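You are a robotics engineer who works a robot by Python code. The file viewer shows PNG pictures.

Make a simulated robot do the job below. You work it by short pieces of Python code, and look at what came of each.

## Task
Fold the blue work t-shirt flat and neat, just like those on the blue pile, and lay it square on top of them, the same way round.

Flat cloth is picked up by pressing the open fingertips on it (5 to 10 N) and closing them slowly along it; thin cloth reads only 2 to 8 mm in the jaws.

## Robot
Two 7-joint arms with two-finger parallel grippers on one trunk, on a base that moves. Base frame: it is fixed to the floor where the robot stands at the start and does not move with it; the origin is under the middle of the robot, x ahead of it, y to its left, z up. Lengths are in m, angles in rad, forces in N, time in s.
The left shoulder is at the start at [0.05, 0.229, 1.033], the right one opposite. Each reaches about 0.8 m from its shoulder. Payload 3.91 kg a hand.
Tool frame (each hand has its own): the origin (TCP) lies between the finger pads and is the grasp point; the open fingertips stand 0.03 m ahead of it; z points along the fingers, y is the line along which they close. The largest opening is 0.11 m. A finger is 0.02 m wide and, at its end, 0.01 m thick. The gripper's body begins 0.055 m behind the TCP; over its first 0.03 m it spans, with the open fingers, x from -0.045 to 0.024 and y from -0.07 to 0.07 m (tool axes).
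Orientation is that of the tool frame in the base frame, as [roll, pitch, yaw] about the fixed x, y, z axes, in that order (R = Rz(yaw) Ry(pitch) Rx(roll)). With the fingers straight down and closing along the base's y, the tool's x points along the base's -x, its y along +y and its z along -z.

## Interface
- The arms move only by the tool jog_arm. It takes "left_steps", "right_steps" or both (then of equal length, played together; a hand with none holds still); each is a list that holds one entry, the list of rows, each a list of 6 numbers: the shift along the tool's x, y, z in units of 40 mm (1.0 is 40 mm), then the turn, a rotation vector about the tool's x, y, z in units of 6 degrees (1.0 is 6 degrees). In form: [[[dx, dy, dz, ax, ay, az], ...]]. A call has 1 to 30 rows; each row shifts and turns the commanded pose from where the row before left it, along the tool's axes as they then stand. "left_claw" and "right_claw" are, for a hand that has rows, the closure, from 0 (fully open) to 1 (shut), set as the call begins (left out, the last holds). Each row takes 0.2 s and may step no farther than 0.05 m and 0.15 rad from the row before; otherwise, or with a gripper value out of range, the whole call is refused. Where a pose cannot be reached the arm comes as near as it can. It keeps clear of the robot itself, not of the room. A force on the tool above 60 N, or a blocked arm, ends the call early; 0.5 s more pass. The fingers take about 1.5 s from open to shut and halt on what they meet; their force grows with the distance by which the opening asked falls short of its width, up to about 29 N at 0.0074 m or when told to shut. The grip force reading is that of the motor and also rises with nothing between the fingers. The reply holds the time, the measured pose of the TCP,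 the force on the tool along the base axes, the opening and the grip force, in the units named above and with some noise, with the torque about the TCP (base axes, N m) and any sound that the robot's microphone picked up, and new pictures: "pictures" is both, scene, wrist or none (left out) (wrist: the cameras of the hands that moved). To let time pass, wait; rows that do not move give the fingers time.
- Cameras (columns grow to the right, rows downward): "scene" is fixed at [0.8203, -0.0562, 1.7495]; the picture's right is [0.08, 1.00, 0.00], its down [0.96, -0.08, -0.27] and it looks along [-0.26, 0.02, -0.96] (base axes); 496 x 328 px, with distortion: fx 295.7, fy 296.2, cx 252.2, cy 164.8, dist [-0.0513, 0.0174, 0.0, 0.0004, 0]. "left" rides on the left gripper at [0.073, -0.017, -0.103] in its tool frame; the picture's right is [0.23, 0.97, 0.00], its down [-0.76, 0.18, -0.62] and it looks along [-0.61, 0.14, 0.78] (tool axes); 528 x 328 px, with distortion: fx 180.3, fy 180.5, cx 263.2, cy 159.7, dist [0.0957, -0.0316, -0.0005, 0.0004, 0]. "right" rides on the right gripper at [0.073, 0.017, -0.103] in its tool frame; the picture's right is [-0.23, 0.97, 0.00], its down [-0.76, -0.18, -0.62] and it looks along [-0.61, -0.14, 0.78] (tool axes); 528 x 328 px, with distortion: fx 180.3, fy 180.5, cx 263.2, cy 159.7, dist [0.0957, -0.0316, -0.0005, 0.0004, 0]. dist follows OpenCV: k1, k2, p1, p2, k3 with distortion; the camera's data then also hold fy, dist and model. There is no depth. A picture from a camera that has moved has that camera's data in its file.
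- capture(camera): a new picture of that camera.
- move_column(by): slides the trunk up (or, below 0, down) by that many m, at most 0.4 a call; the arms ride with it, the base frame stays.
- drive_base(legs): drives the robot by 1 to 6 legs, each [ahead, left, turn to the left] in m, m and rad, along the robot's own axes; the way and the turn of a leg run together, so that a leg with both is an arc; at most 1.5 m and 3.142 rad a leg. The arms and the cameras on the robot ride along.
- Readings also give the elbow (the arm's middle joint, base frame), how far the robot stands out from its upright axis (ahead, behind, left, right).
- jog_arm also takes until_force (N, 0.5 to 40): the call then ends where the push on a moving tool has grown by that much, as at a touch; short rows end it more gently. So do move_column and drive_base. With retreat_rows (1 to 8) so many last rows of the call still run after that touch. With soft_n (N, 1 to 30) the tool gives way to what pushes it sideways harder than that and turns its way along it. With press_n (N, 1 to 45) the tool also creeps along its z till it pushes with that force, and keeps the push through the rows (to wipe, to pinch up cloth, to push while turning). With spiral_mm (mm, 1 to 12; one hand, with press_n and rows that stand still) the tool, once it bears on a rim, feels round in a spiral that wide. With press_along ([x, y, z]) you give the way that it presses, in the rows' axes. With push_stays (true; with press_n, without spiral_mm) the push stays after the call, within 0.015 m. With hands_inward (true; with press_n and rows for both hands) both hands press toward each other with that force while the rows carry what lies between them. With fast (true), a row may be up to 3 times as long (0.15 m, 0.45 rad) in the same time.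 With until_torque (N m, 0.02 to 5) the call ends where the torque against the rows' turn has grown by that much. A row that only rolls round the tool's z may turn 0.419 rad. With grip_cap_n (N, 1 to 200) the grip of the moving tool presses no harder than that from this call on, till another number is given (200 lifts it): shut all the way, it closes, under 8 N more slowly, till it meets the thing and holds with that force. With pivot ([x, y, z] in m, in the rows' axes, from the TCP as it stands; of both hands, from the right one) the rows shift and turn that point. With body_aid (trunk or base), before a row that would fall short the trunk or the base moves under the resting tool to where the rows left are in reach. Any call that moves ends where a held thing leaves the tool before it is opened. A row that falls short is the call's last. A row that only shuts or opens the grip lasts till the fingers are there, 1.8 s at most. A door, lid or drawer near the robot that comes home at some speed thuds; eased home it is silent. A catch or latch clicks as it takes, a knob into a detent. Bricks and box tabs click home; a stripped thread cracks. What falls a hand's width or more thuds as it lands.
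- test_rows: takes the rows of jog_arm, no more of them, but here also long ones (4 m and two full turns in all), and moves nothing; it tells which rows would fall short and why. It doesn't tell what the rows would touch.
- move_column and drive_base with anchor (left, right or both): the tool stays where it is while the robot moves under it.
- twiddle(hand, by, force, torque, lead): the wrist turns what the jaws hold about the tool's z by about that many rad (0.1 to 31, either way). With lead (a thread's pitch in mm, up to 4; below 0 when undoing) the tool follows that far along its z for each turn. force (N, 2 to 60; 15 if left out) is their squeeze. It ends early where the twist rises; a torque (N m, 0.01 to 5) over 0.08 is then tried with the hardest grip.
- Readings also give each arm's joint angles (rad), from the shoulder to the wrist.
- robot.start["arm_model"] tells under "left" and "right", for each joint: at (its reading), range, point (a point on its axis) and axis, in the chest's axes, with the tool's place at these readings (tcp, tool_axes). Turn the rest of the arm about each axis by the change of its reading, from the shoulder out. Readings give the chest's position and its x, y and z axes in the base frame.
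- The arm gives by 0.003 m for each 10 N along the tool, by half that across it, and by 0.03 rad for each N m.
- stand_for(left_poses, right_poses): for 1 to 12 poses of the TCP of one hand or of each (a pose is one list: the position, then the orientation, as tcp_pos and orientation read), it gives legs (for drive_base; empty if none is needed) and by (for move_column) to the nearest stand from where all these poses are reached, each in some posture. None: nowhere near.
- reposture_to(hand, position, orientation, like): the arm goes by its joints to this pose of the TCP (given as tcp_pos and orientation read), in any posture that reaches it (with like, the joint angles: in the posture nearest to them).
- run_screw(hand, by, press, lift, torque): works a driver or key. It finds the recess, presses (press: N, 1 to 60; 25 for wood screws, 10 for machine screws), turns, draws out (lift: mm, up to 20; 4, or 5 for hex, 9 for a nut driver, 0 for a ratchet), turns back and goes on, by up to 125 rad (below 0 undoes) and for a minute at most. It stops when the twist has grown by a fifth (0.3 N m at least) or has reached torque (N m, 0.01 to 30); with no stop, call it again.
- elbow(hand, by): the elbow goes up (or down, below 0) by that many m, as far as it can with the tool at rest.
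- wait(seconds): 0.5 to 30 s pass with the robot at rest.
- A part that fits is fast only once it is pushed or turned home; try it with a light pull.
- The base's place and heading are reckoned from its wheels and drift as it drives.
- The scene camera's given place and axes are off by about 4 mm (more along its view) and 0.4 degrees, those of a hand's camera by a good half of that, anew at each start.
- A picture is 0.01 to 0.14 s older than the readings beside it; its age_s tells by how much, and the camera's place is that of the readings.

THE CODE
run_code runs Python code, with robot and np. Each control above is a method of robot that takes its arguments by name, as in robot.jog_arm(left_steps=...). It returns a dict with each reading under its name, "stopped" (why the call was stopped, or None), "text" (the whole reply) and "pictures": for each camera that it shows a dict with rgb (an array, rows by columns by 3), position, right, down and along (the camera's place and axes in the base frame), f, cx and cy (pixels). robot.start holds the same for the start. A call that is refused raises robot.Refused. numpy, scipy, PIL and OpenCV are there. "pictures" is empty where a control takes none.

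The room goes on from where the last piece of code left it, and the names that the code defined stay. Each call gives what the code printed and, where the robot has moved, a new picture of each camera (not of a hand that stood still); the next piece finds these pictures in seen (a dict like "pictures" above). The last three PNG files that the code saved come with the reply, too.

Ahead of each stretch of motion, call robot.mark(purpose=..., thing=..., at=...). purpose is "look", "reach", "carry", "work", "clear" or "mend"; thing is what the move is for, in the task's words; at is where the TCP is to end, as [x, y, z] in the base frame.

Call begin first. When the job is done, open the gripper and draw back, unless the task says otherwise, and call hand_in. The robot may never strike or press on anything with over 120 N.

Request:
begin()

```text
The code runs in /workdir/runs/start0.
clock: 0.0
left_tcp_pos: [0.4256, 0.2228, 1.0386]
left_orientation: [-3.137, 0.009, 3.142]
left_ft_force: [0.0, 0.0, 0.0]
left_torque: [0.0, 0.0, 0.0]
left_gripper_width: 0.11
left_finger_force: 0.0
left_joint angles: [1.813, 0.817, -1.251, 1.749, -1.3, 2.012, -2.122]
left_elbow: [0.268, 0.442, 1.0928]
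right_tcp_pos: [0.3311, -0.1119, 1.1225]
right_orientation: [3.135, 0.0, -3.14]
right_ft_force: [0.0, 0.0, 0.0]
right_torque: [0.0, 0.0, 0.0]
right_gripper_width: 0.11
right_finger_force: 0.0
right_joint angles: [2.093, 0.555, -1.243, 1.789, -0.948, 2.002, -1.688]
right_elbow: [0.2841, -0.3761, 1.1749]
trunk travel left (down, up): [-0.253, 0.25]
robot x, y, heading: [-0.0001, -0.0018, -0.0]
stands out: [0.47, 0.3, 0.51, 0.44]
chest position: [-0.0, -0.0, 1.0327]
chest axes: [[1.0, 0.0, 0.0], [0.0, 1.0, 0.0], [0.0, 0.0, 1.0]]
at 0 s; pictures: scene, right, left
```

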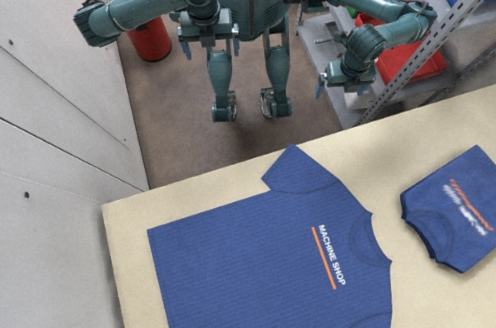

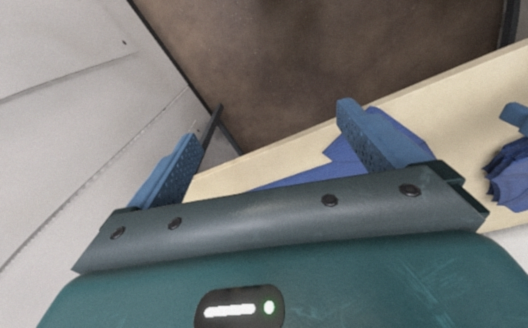

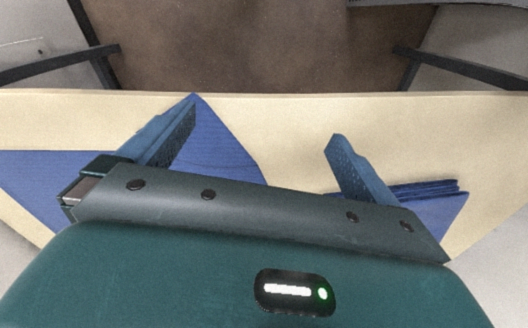

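```python
from PIL import Image
import cv2, json
S=robot.start
print(S.keys())
for k,v in S['pictures'].items():
    print(k,{a:b for a,b in v.items() if a!='rgb'})
print(S['arm_model'])
print(S['text'])
def up(img,name,s=3,box=None):
    im=Image.fromarray(img)
    if box: im=im.crop(box)
    im=im.resize((im.width*s,im.height*s),Image.BICUBIC); im.save(name)
up(S['pictures']['scene']['rgb'],'scene.png',3)
up(S['pictures']['scene']['rgb'],'pile.png',8,(380,130,496,290))
up(S['pictures']['left']['rgb'],'left.png',3)
```

```text
dict_keys(['stopped', 'text', 'clock', 'left_tcp_pos', 'left_orientation', 'left_ft_force', 'left_torque', 'left_gripper_width', 'left_finger_force', 'left_joint angles', 'left_elbow', 'right_tcp_pos', 'right_orientation', 'right_ft_force', 'right_torque', 'right_gripper_width', 'right_finger_force', 'right_joint angles', 'right_elbow', 'trunk travel left (down, up)', 'robot x, y, heading', 'stands out', 'chest position', 'chest axes', 'pictures', 'arm_model'])
scene {'position': array([ 0.8203, -0.0562,  1.7495]), 'right': array([0.0836, 0.9965, 0.    ]), 'down': array([ 0.9608, -0.0806, -0.2651]), 'along': array([-0.2642,  0.0222, -0.9642]), 'f': 295.7, 'cx': 252.2, 'cy': 164.8, 'fy': 296.2, 'dist': array([-0.0513,  0.0174,  0.    ,  0.0004,  0.    ]), 'model': 'radial', 'age_s': 0.096}
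right {'position': array([ 0.2579, -0.0956,  1.2254]), 'right': array([0.2265, 0.974 , 0.0061]), 'down': array([ 0.7614, -0.181 ,  0.6225]), 'along': array([ 0.6075, -0.1364, -0.7826]), 'f': 180.3, 'cx': 263.2, 'cy': 159.7, 'fy': 180.5, 'dist': array([ 0.0957, -0.0316, -0.0005,  0.0004,  0.    ]), 'model': 'radial', 'age_s': 0.024}
left {'position': array([0.3521, 0.2063, 1.14  ]), 'right': array([-0.2267,  0.974 , -0.0078]), 'down': array([0.7565, 0.1811, 0.6285]), 'along': array([ 0.6136,  0.1365, -0.7778]), 'f': 180.3, 'cx': 263.2, 'cy': 159.7, 'fy': 180.5, 'dist': array([ 0.0957, -0.0316, -0.0005,  0.0004,  0.    ]), 'model': 'radial', 'age_s': 0.039}
{'left': {'at': [1.81322, 0.81769, -1.25105, 1.74847, -1.29975, 2.01167, -2.12232], 'range': [[-1.15192, 2.96706], [-0.40143, 2.56563], [-2.56563, 2.56563], [0.03491, 2.51327], [-2.86234, 2.86234], [-2.00713, 2.00713], [-3.00197, 3.00197]], 'point': [[0.05, 0.1646, 0.0], [0.05, 0.229, 0.0], [0.1117, 0.2968, 0.0153], [0.2678, 0.4422, 0.0603], [0.3281, 0.3805, 0.107], [0.424, 0.2238, 0.1957], [0.4244, 0.2235, 0.1407]], 'axis': [[0.0, -1.0, 0.0], [-0.24, 0.0, 0.9708], [-0.6639, -0.7295, -0.1641], [0.4505, -0.215, -0.8665], [-0.4701, 0.768, -0.435], [0.8519, 0.5237, 0.0039], [-0.0081, 0.0058, 1.0]], 'slides': [False, False, False, False, False, False, False], 'tcp': [0.4255, 0.2227, 0.0057], 'tool_axes': [[-1.0, 0.0003, -0.0081], [0.0003, 1.0, -0.0058], [0.0081, -0.0058, -1.0]]}, 'right': {'at': [2.09335, 0.55449, -1.24302, 1.78844, -0.94736, 2.00207, -1.68843], 'range': [[-1.15192, 2.96706], [-0.40143, 2.56563], [-2.56563, 2.56563], [0.03491, 2.51327], [-2.86234, 2.86234], [-2.00713, 2.00713], [-3.00197, 3.00197]], 'point': [[0.05, -0.1646, 0.0], [0.05, -0.229, 0.0], [0.1185, -0.278, 0.0395], [0.2838, -0.3761, 0.1421], [0.3095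, -0.2966, 0.1933], [0.3311, -0.1131, 0.2797], [0.3311, -0.1127, 0.2247]], 'axis': [[0.0, -1.0, 0.0], [0.499, 0.0, -0.8666], [0.7367, -0.5265, 0.4242], [-0.6194, -0.2737, 0.7359], [0.1059, 0.8996, 0.4237], [-0.9932, 0.1165, 0.0008], [0.0, 0.0063, -1.0]], 'slides': [False, False, False, False, False, False, False], 'tcp': [0.3311, -0.1119, 0.0898], 'tool_axes': [[-1.0, -0.0009, 0.0], [-0.0009, 1.0, 0.0063], [0.0, 0.0063, -1.0]]}}
clock: 0.0
left_tcp_pos: [0.4256, 0.2228, 1.0386]
left_orientation: [-3.137, 0.009, 3.142]
left_ft_force: [0.0, 0.0, 0.0]
left_torque: [0.0, 0.0, 0.0]
left_gripper_width: 0.11
left_finger_force: 0.0
left_joint angles: [1.813, 0.817, -1.251, 1.749, -1.3, 2.012, -2.122]
left_elbow: [0.268, 0.442, 1.0928]
right_tcp_pos: [0.3311, -0.1119, 1.1225]
right_orientation: [3.135, 0.0, -3.14]
right_ft_force: [0.0, 0.0, 0.0]
right_torque: [0.0, 0.0, 0.0]
right_gripper_width: 0.11
right_finger_force: 0.0
right_joint angles: [2.093, 0.555, -1.243, 1.789, -0.948, 2.002, -1.688]
right_elbow: [0.2841, -0.3761, 1.1749]
trunk travel left (down, up): [-0.253, 0.25]
robot x, y, heading: [-0.0001, -0.0018, -0.0]
stands out: [0.47, 0.3, 0.51, 0.44]
chest position: [-0.0, -0.0, 1.0327]
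chest axes: [[1.0, 0.0, 0.0], [0.0, 1.0, 0.0], [0.0, 0.0, 1.0]]
at 0 s; pictures: scene.png, pile.png, left.png
```

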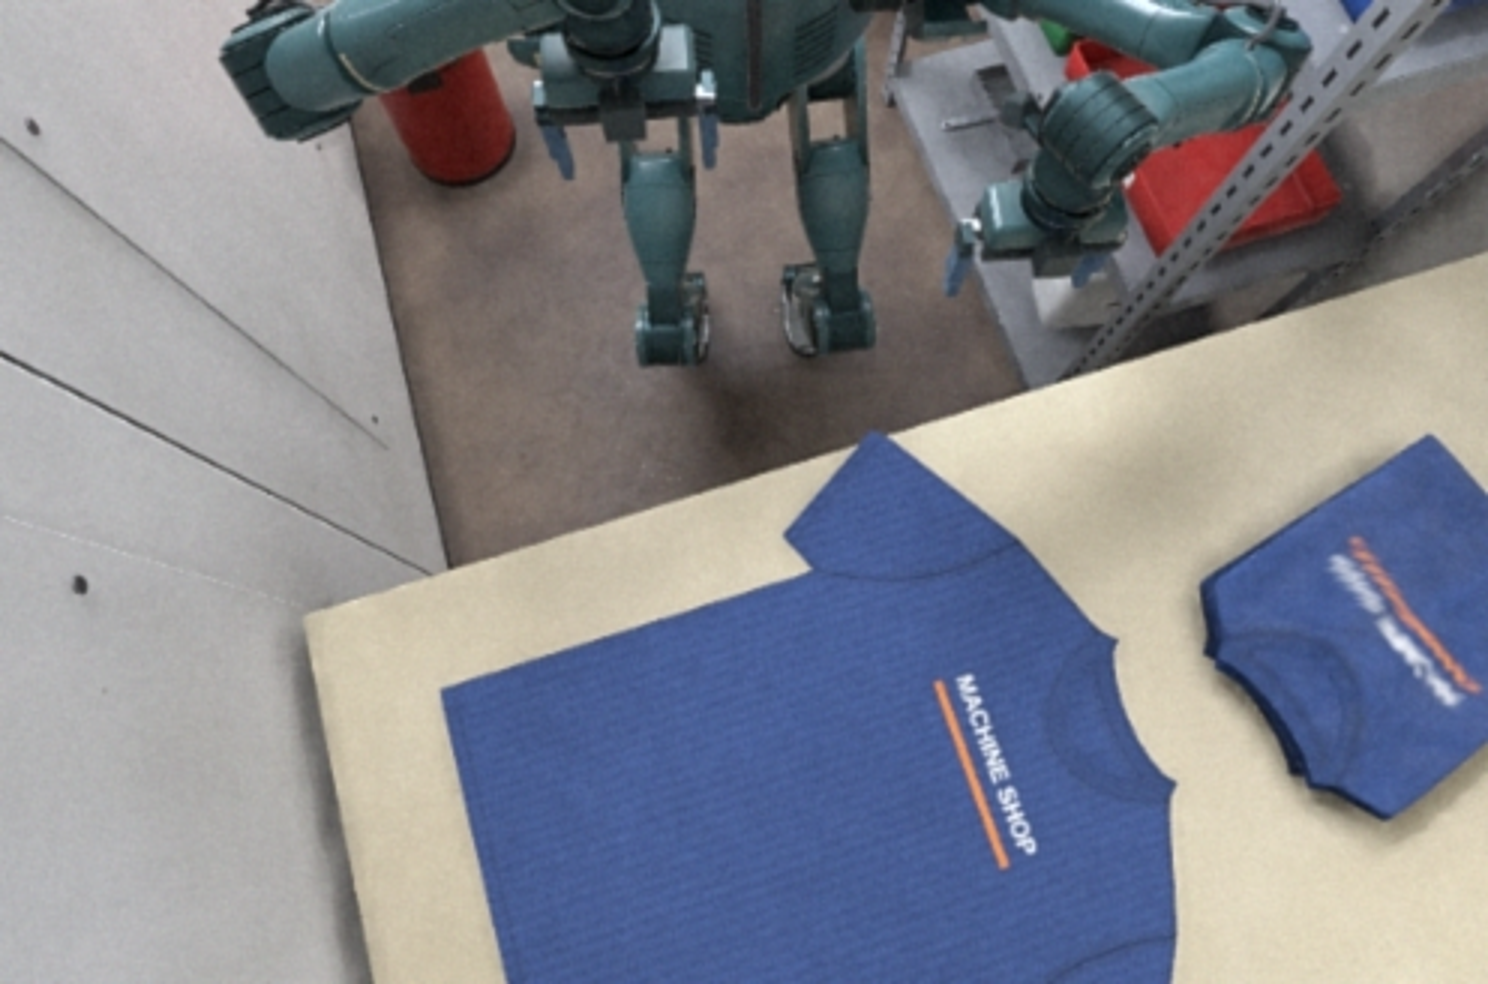

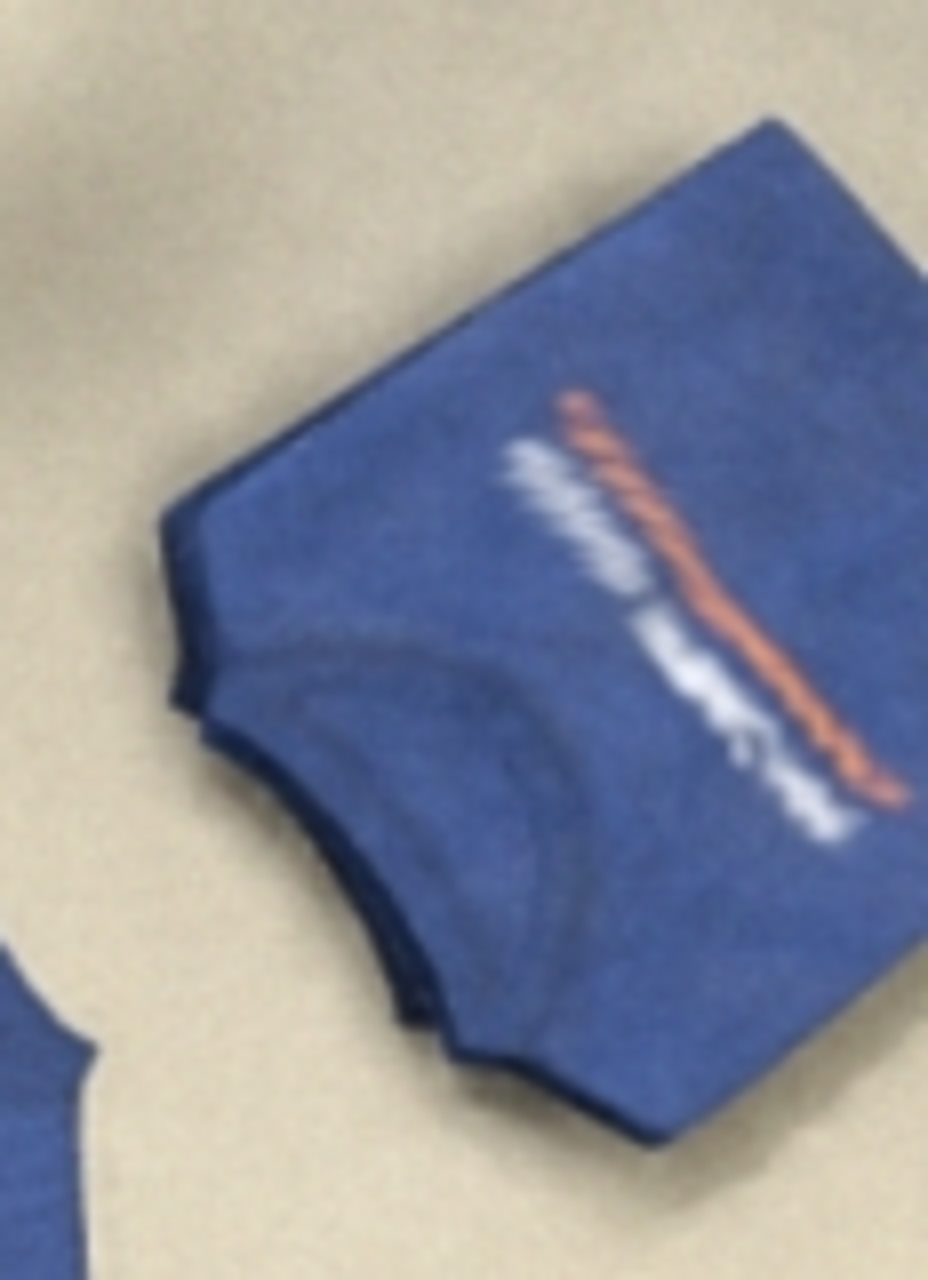

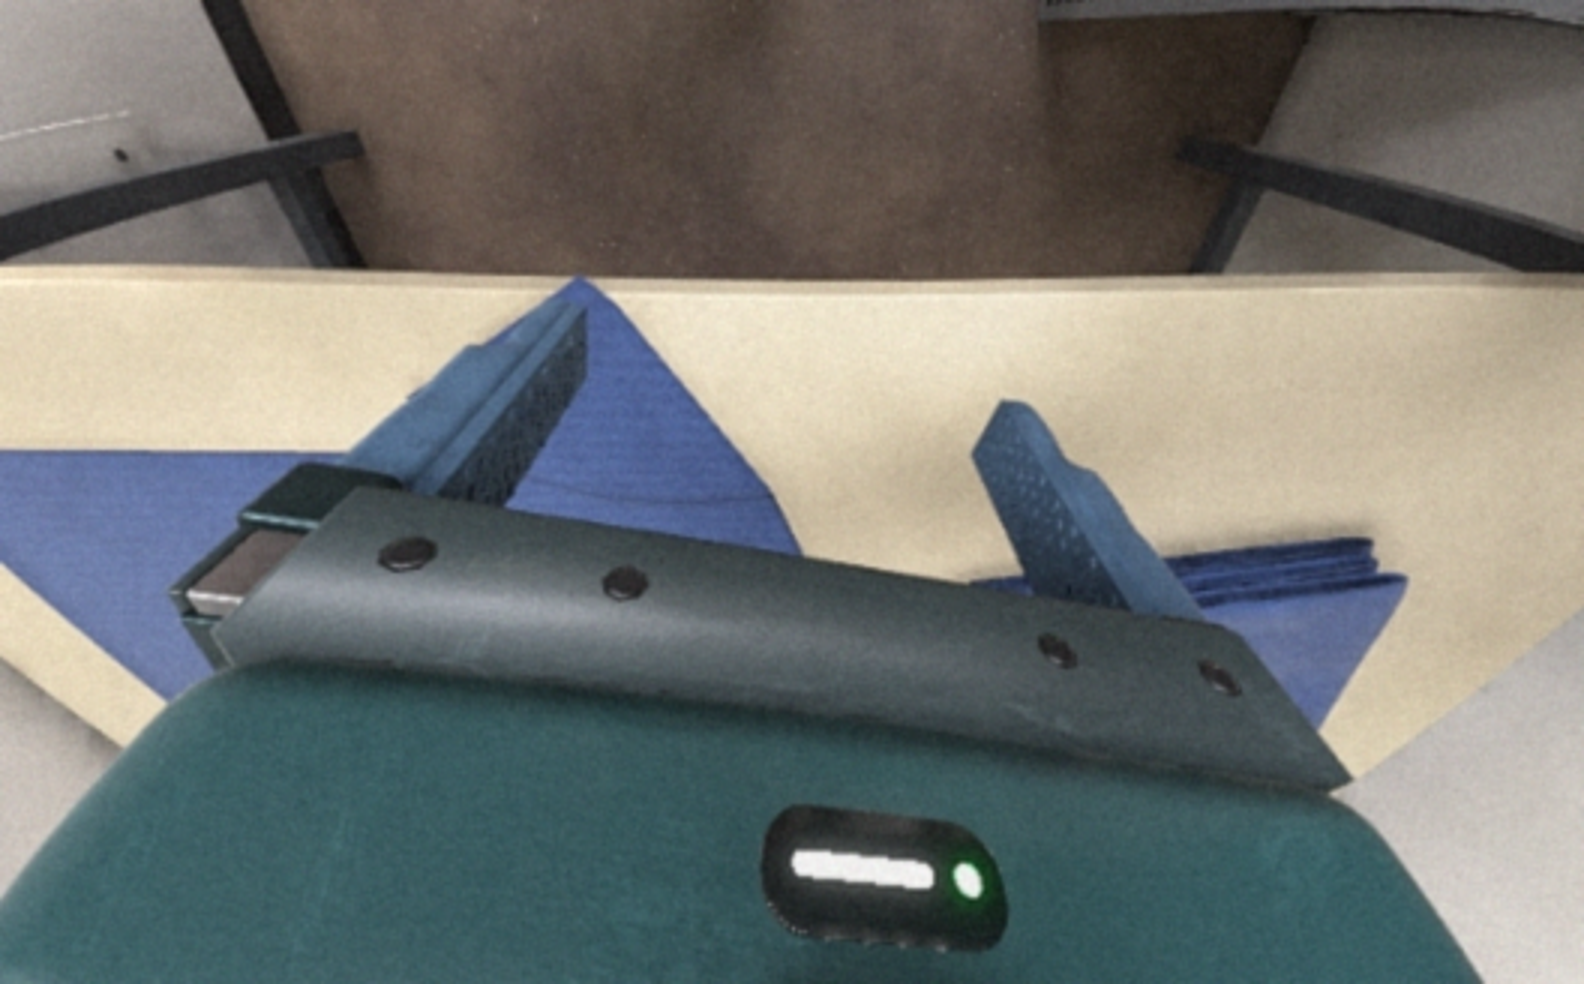

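```python
from scipy.spatial.transform import Rotation as Rot
def Kof(c): return np.array([[c['f'],0,c['cx']],[0,c.get('fy',c['f']),c['cy']],[0,0,1.]])
def Rc(c): return np.array([c['right'],c['down'],c['along']]).T
def ray(c,uv):
    p=cv2.undistortPoints(np.array([[uv]],float),Kof(c),np.array(c['dist'],float)).ravel()
    d=Rc(c)@np.array([p[0],p[1],1]); return np.array(c['position']),d/np.linalg.norm(d)
def onz(c,uv,z):
    o,d=ray(c,uv); return o+d*(z-o[2])/d[2]
def tri(*obs):
    A=np.zeros((3,3));b=np.zeros(3);rs=[]
    for c,uv in obs:
        o,d=ray(c,uv);M=np.eye(3)-np.outer(d,d);A+=M;b+=M@o;rs.append((o,M))
    p=np.linalg.solve(A,b); return p,[round(float(np.linalg.norm(M@(p-o))),4) for o,M in rs]
def proj(c,P):
    P=np.asarray(P,float).reshape(-1,3); q=(P-c['position'])@Rc(c)
    x=q[:,0]/q[:,2];y=q[:,1]/q[:,2];k1,k2,p1,p2,k3=c['dist'];r2=x*x+y*y
    f=1+k1*r2+k2*r2**2+k3*r2**3
    u=c['f']*(x*f+2*p1*x*y+p2*(r2+2*x*x))+c['cx'];v=c.get('fy',c['f'])*(y*f+p1*(r2+2*y*y)+2*p2*x*y)+c['cy']
    bad=(q[:,2]<=0)|(r2>3.2);u[bad]=-1000;v[bad]=-1000
    return np.c_[u,v]
P0=S['pictures'];sc,lc,rc=P0['scene'],P0['left'],P0['right']
np.set_printoptions(precision=4,suppress=True)
print('sleeve tip',tri((sc,(291.5,143.5)),(lc,(193,92)),(rc,(372,106))))
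print('sleeve tip',tri((sc,(291.5,143.5)),(lc,(193,92))))
print('shoulder',tri((sc,(339.5,179.5)),(lc,(257,164.5))))
print('pile corner',tri((sc,(476.3,144.3)),(lc,(468.5,192))))
print('table corner',tri((sc,(101.5,204.5)),(rc,(187,178))))
print('sleeve2',tri((sc,(261,178.5)),(rc,(323,152))))
up(rc['rgb'],'right.png',3)
# average scene
ims=[robot.capture(camera='scene') for i in range(8)]
print(ims[0].keys())
```

```text
sleeve tip (array([0.4924, 0.1093, 0.8031]), [0.0066, 0.0036, 0.0093])
sleeve tip (array([0.4959, 0.1049, 0.7989]), [0.0005, 0.0005])
shoulder (array([0.6351, 0.2509, 0.8028]), [0.0032, 0.0032])
pile corner (array([0.5637, 0.7092, 0.8519]), [0.0039, 0.0039])
table corner (array([ 0.6557, -0.5174,  0.745 ]), [0.0411, 0.0411])
sleeve2 (array([ 0.6061, -0.0014,  0.794 ]), [0.0078, 0.0078])
dict_keys(['stopped', 'text', 'taken', 'pictures'])
at 0 s; pictures: right.png
```

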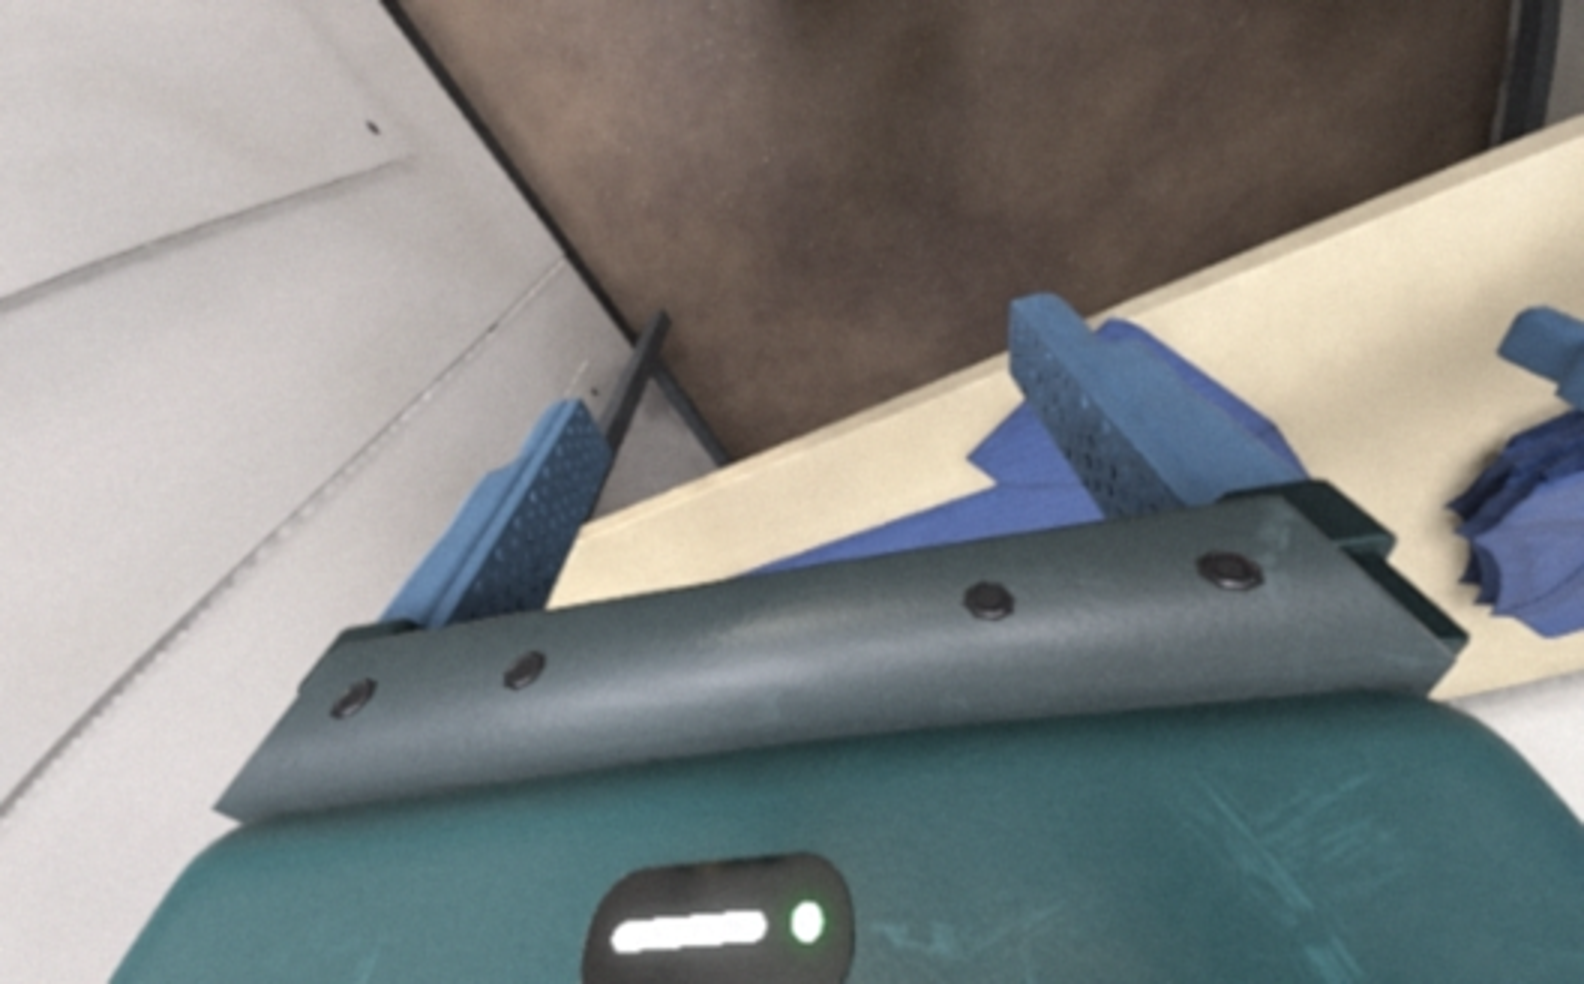

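```python
scav=dict(sc); scav['rgb']=np.mean([i['pictures']['scene']['rgb'].astype(float) for i in ims],0).astype(np.uint8)
ZT=0.80
a=onz(sc,(101.5,205),ZT); b=onz(sc,(495,84.5),ZT)
print(a,b)
e=(b-a)/np.linalg.norm(b-a); TH=np.arctan2(-e[0],e[1]); print('table normal heading',TH,np.degrees(TH))
# table frame: X = depth (away from robot), Y = along edge to the left
EX=np.array([np.cos(TH),np.sin(TH),0]);EY=np.array([-np.sin(TH),np.cos(TH),0]);EZ=np.array([0,0,1.])
RT=np.c_[EX,EY,EZ]
def T(p): return RT.T@np.asarray(p,float)
def B(p): return RT@np.asarray(p,float)
def plan(c,z,name,xr=(0.35,1.35),yr=(-0.8,0.85),ppm=900,pts=None):
    xs=np.arange(xr[0],xr[1],1/ppm);ys=np.arange(yr[0],yr[1],1/ppm)
    X,Y=np.meshgrid(xs,ys,indexing='ij')
    P=np.c_[X.ravel(),Y.ravel(),np.full(X.size,z)]@RT.T
    uv=proj(c,P).astype(np.float32)
    im=cv2.remap(c['rgb'],uv[:,0].reshape(X.shape),uv[:,1].reshape(X.shape),cv2.INTER_CUBIC)
    ov=im.copy()
    for x in np.arange(np.ceil(xr[0]*10)/10,xr[1],0.1):
        r=int(round((x-xr[0])*ppm));cv2.line(ov,(0,r),(im.shape[1],r),(255,255,0),1);cv2.putText(im,'%.1f'%x,(2,r-2),0,0.5,(255,0,0),1);cv2.putText(ov,'%.1f'%x,(2,r-2),0,0.5,(255,0,0),1)
    for y in np.arange(np.ceil(yr[0]*10)/10,yr[1],0.1):
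        r=int(round((y-yr[0])*ppm));cv2.line(ov,(r,0),(r,im.shape[0]),(255,255,0),1);cv2.putText(im,'%.1f'%y,(r+2,14),0,0.5,(255,0,0),1);cv2.putText(ov,'%.1f'%y,(r+2,14),0,0.5,(255,0,0),1)
    im=cv2.addWeighted(im,0.7,ov,0.3,0)
    if pts is not None:
        for p in pts: cv2.circle(im,(int((p[1]-yr[0])*ppm),int((p[0]-xr[0])*ppm)),3,(255,0,0),-1)
    if name: Image.fromarray(im).save(name)
    return im
_=plan(scav,ZT,'plan.png')
_=plan(scav,0.85,'planpile.png',xr=(0.55,1.15),yr=(0.1,0.7),ppm=1800)
for n,uv in dict(hemN=(147,229.5),pitN=(270,190),cuffN1=(261,178.5),cuffN2=(291.5,143.5),shN=(339.5,179.5),neckN=(372,213),neckF=(392,260),shF=(391.5,312),hemvis=(169,327),bar1=(312.3,227),bar2=(335,289),tc=(101.5,205),tside=(123.5,327)).items():
    print(n,T(onz(sc,uv,ZT)))
for n,uv in dict(foldN=(476.3,144.3),shN=(404.5,194.5),neckN=(405.5,217),neckF=(435.8,260.5),shF=(462,272.5),sideF=(495,247),foldvis=(495,163.5),bar1=(451.2,179),bar2=(492.6,230)).items():
    print('pile',n,T(onz(sc,uv,0.85)))
print(T(S['left_tcp_pos']),T(S['right_tcp_pos']))
```

```text
[ 0.6541 -0.5343  0.8   ] [0.3277 0.89   0.8   ]
table normal heading 0.22522376077553388 12.904370938502188
hemN [ 0.6391 -0.5406  0.8   ]
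pitN [ 0.6369 -0.1292  0.8   ]
cuffN1 [ 0.5916 -0.1452  0.8   ]
cuffN2 [ 0.5075 -0.0084  0.8   ]
shN [0.6737 0.1005 0.8   ]
neckN [0.8083 0.1595 0.8   ]
neckF [0.9614 0.1615 0.8   ]
shF [1.0978 0.099  0.8   ]
hemvis [ 0.9342 -0.5418  0.8   ]
bar1 [ 0.79   -0.0395  0.8   ]
bar2 [ 0.984  -0.0386  0.8   ]
tc [ 0.5182 -0.6669  0.8   ]
tside [ 0.8949 -0.6712  0.8   ]
pile foldN [0.7093 0.5622 0.85  ]
pile shN [0.7864 0.2591 0.85  ]
pile neckN [0.8505 0.2323 0.85  ]
pile neckF [0.9952 0.2649 0.85  ]
pile shF [1.0507 0.3246 0.85  ]
pile sideF [1.018  0.4559 0.85  ]
pile foldvis [0.7868 0.5893 0.85  ]
pile bar1 [0.788 0.425 0.85 ]
pile bar2 [0.9712 0.4741 0.85  ]
[0.4646 0.1221 1.0386] [ 0.2977 -0.183   1.1225]
at 0 s; pictures: plan.png, planpile.png
```

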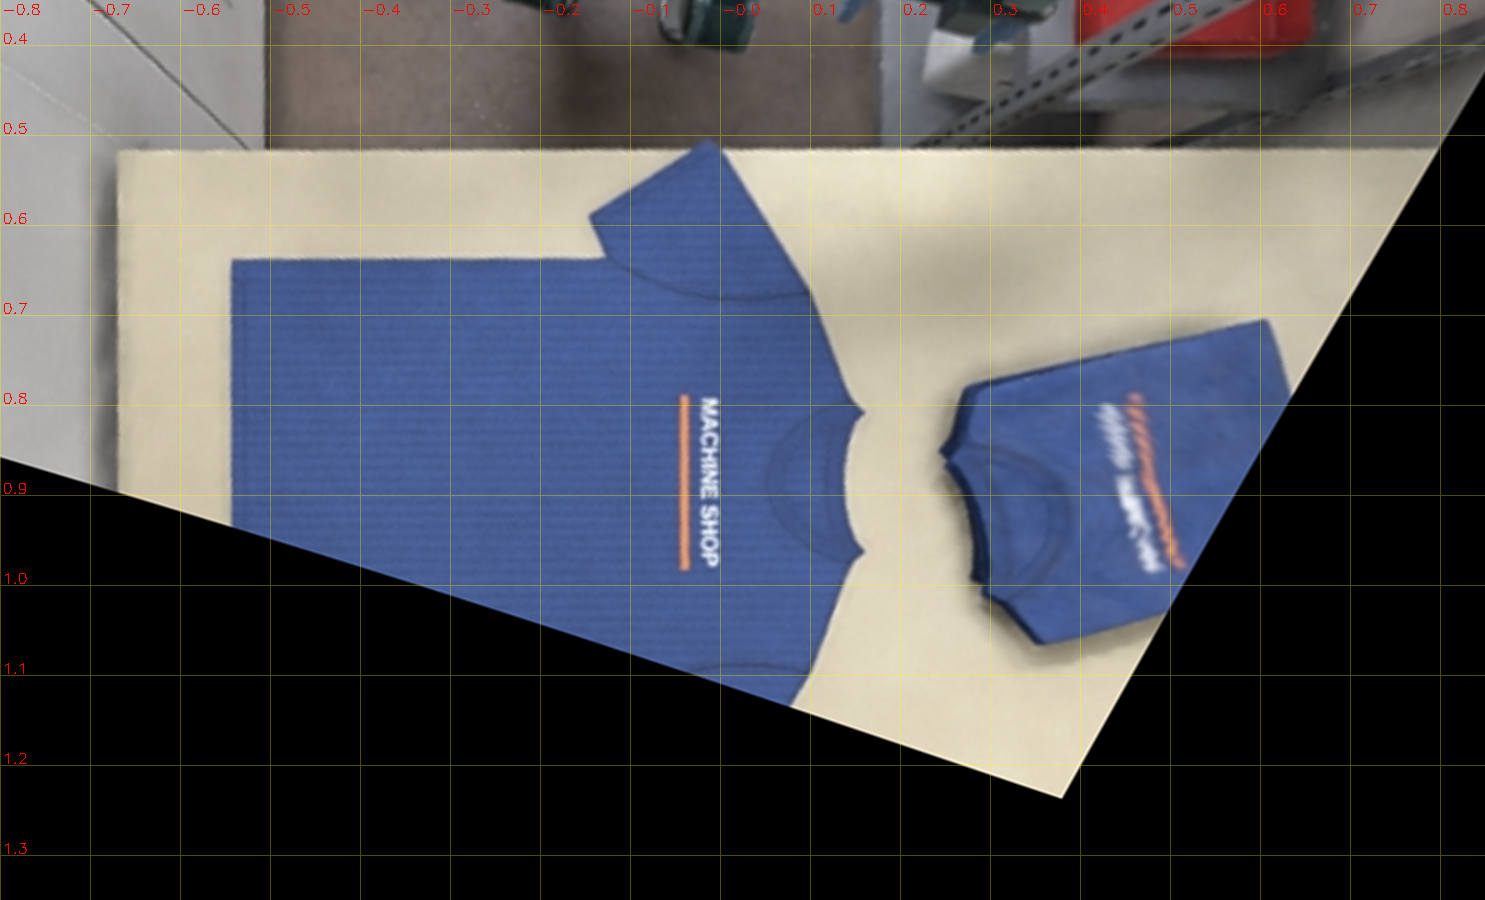

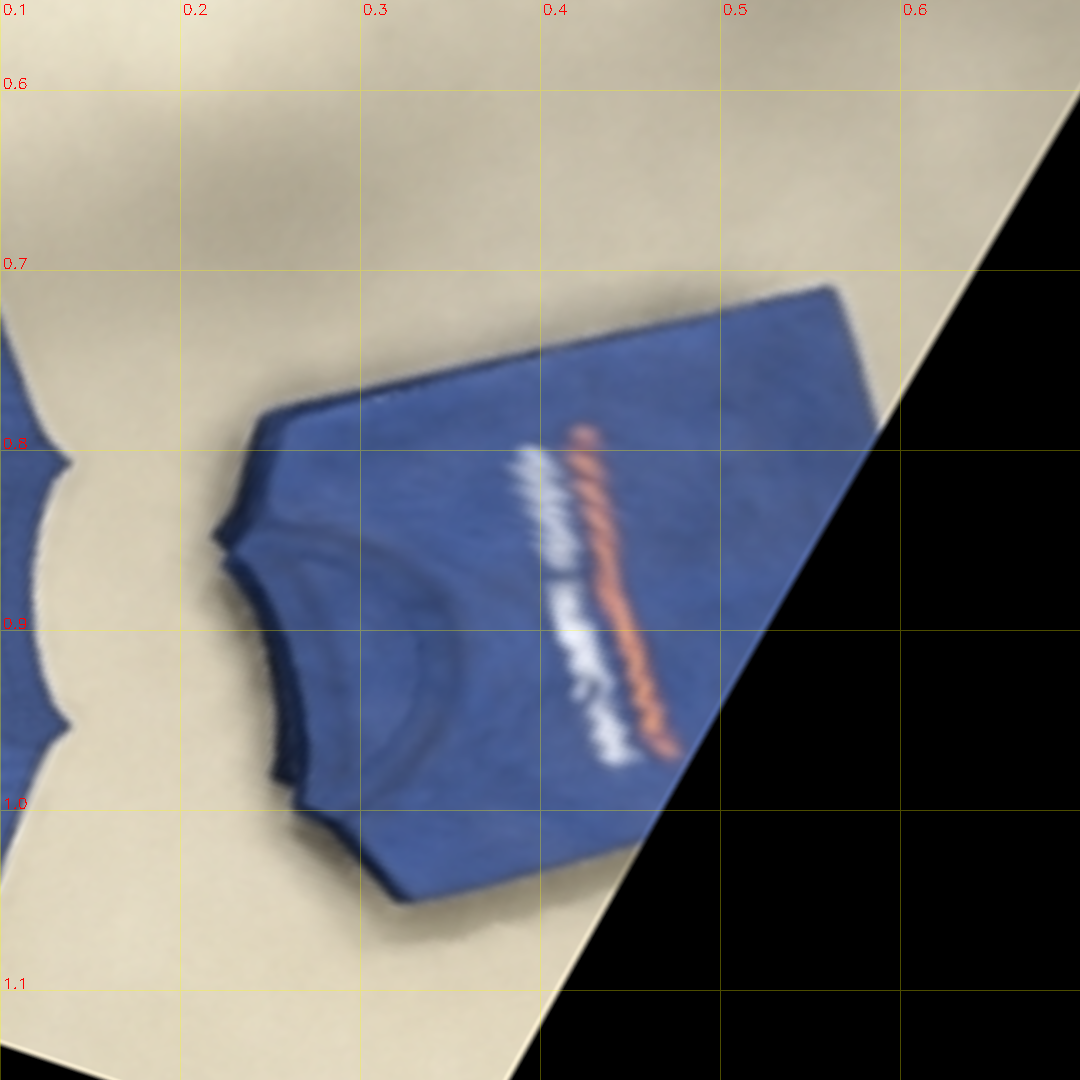

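```python
def avg(cam,n=6):
    r=[robot.capture(camera=cam)['pictures'][cam] for i in range(n)]
    c=dict(r[0]); c['rgb']=np.mean([x['rgb'].astype(float) for x in r],0).astype(np.uint8); return c
la=avg('left',10);ra=avg('right',10)
def gam(img,g=0.6): return (255*(img/255.)**g).astype(np.uint8)
up(gam(la['rgb']),'a.png',10,(370,160,490,260))
up(gam(ra['rgb']),'b.png',10,(460,120,528,240))
up(gam(scav['rgb'],0.8),'c.png',6,(270,0,496,150))
for n,uv,z in [('wall base',(149,188),0),('wall base2',(118,43),0),('shelf board',(343,128),0.1),('shelf board back',(296,28),0.1),('foot',(222,121),0),('foot2',(279,117),0)]:
    print(n,T(onz(sc,uv,z)))
print('cam',T(sc['position']))
for uv in [(360,123),(400,80),(440,35),(470,3)]:
    print('post ray',[T(onz(sc,uv,z)) for z in (0.2,0.6,1.0)])
def Rdown(yaw): # tool y (closing line) turned by yaw from the table's Y
    return RT@Rot.from_euler('z',yaw).as_matrix()@np.diag([-1.,1,-1])
def pose(pT,R): return list(B(pT))+list(Rot.from_matrix(R).as_euler('xyz'))
for X in (0.75,0.9,0.95,1.0,1.03,1.06,1.1):
    r=robot.stand_for(left_poses=[pose([X,0.105,0.84],Rdown(np.pi/2))],right_poses=[pose([X,-0.52,0.84],Rdown(-np.pi/2))])
    print(X,r['text'] if r else r)
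```

```text
wall base [ 0.2774 -0.7303  0.    ]
wall base2 [-0.8074 -0.7238  0.    ]
shelf board [0.3026 0.4906 0.1   ]
shelf board back [-0.4615  0.469   0.1   ]
foot [-0.0069 -0.1877  0.    ]
foot2 [0.0779 0.1693 0.    ]
cam [ 0.787  -0.238   1.7495]
post ray [array([0.333 , 0.5515, 0.2   ]), array([0.4502, 0.3477, 0.6   ]), array([0.5674, 0.1439, 1.    ])]
post ray [array([0.149 , 0.8959, 0.2   ]), array([0.3137, 0.6032, 0.6   ]), array([0.4784, 0.3105, 1.    ])]
post ray [array([-0.07  ,  1.2885,  0.2   ]), array([0.1513, 0.8944, 0.6   ]), array([0.3725, 0.5004, 1.    ])]
post ray [array([-0.2391,  1.607 ,  0.2   ]), array([0.0258, 1.1307, 0.6   ]), array([0.2907, 0.6544, 1.    ])]
0.75 legs: [[0.375, -0.075, 0.0]]
by: 0.0
0.9 legs: [[0.375, 0.0, 0.0], [0.0, 0.0, 0.262]]
by: 0.0
0.95 legs: [[0.375, 0.0, 0.0], [0.0, 0.0, 0.262]]
by: 0.0
1.0 legs: None
by: None
1.03 legs: None
by: None
1.06 legs: None
by: None
1.1 legs: None
by: None
at 0 s; pictures: scene, a.png, b.png, c.png
```

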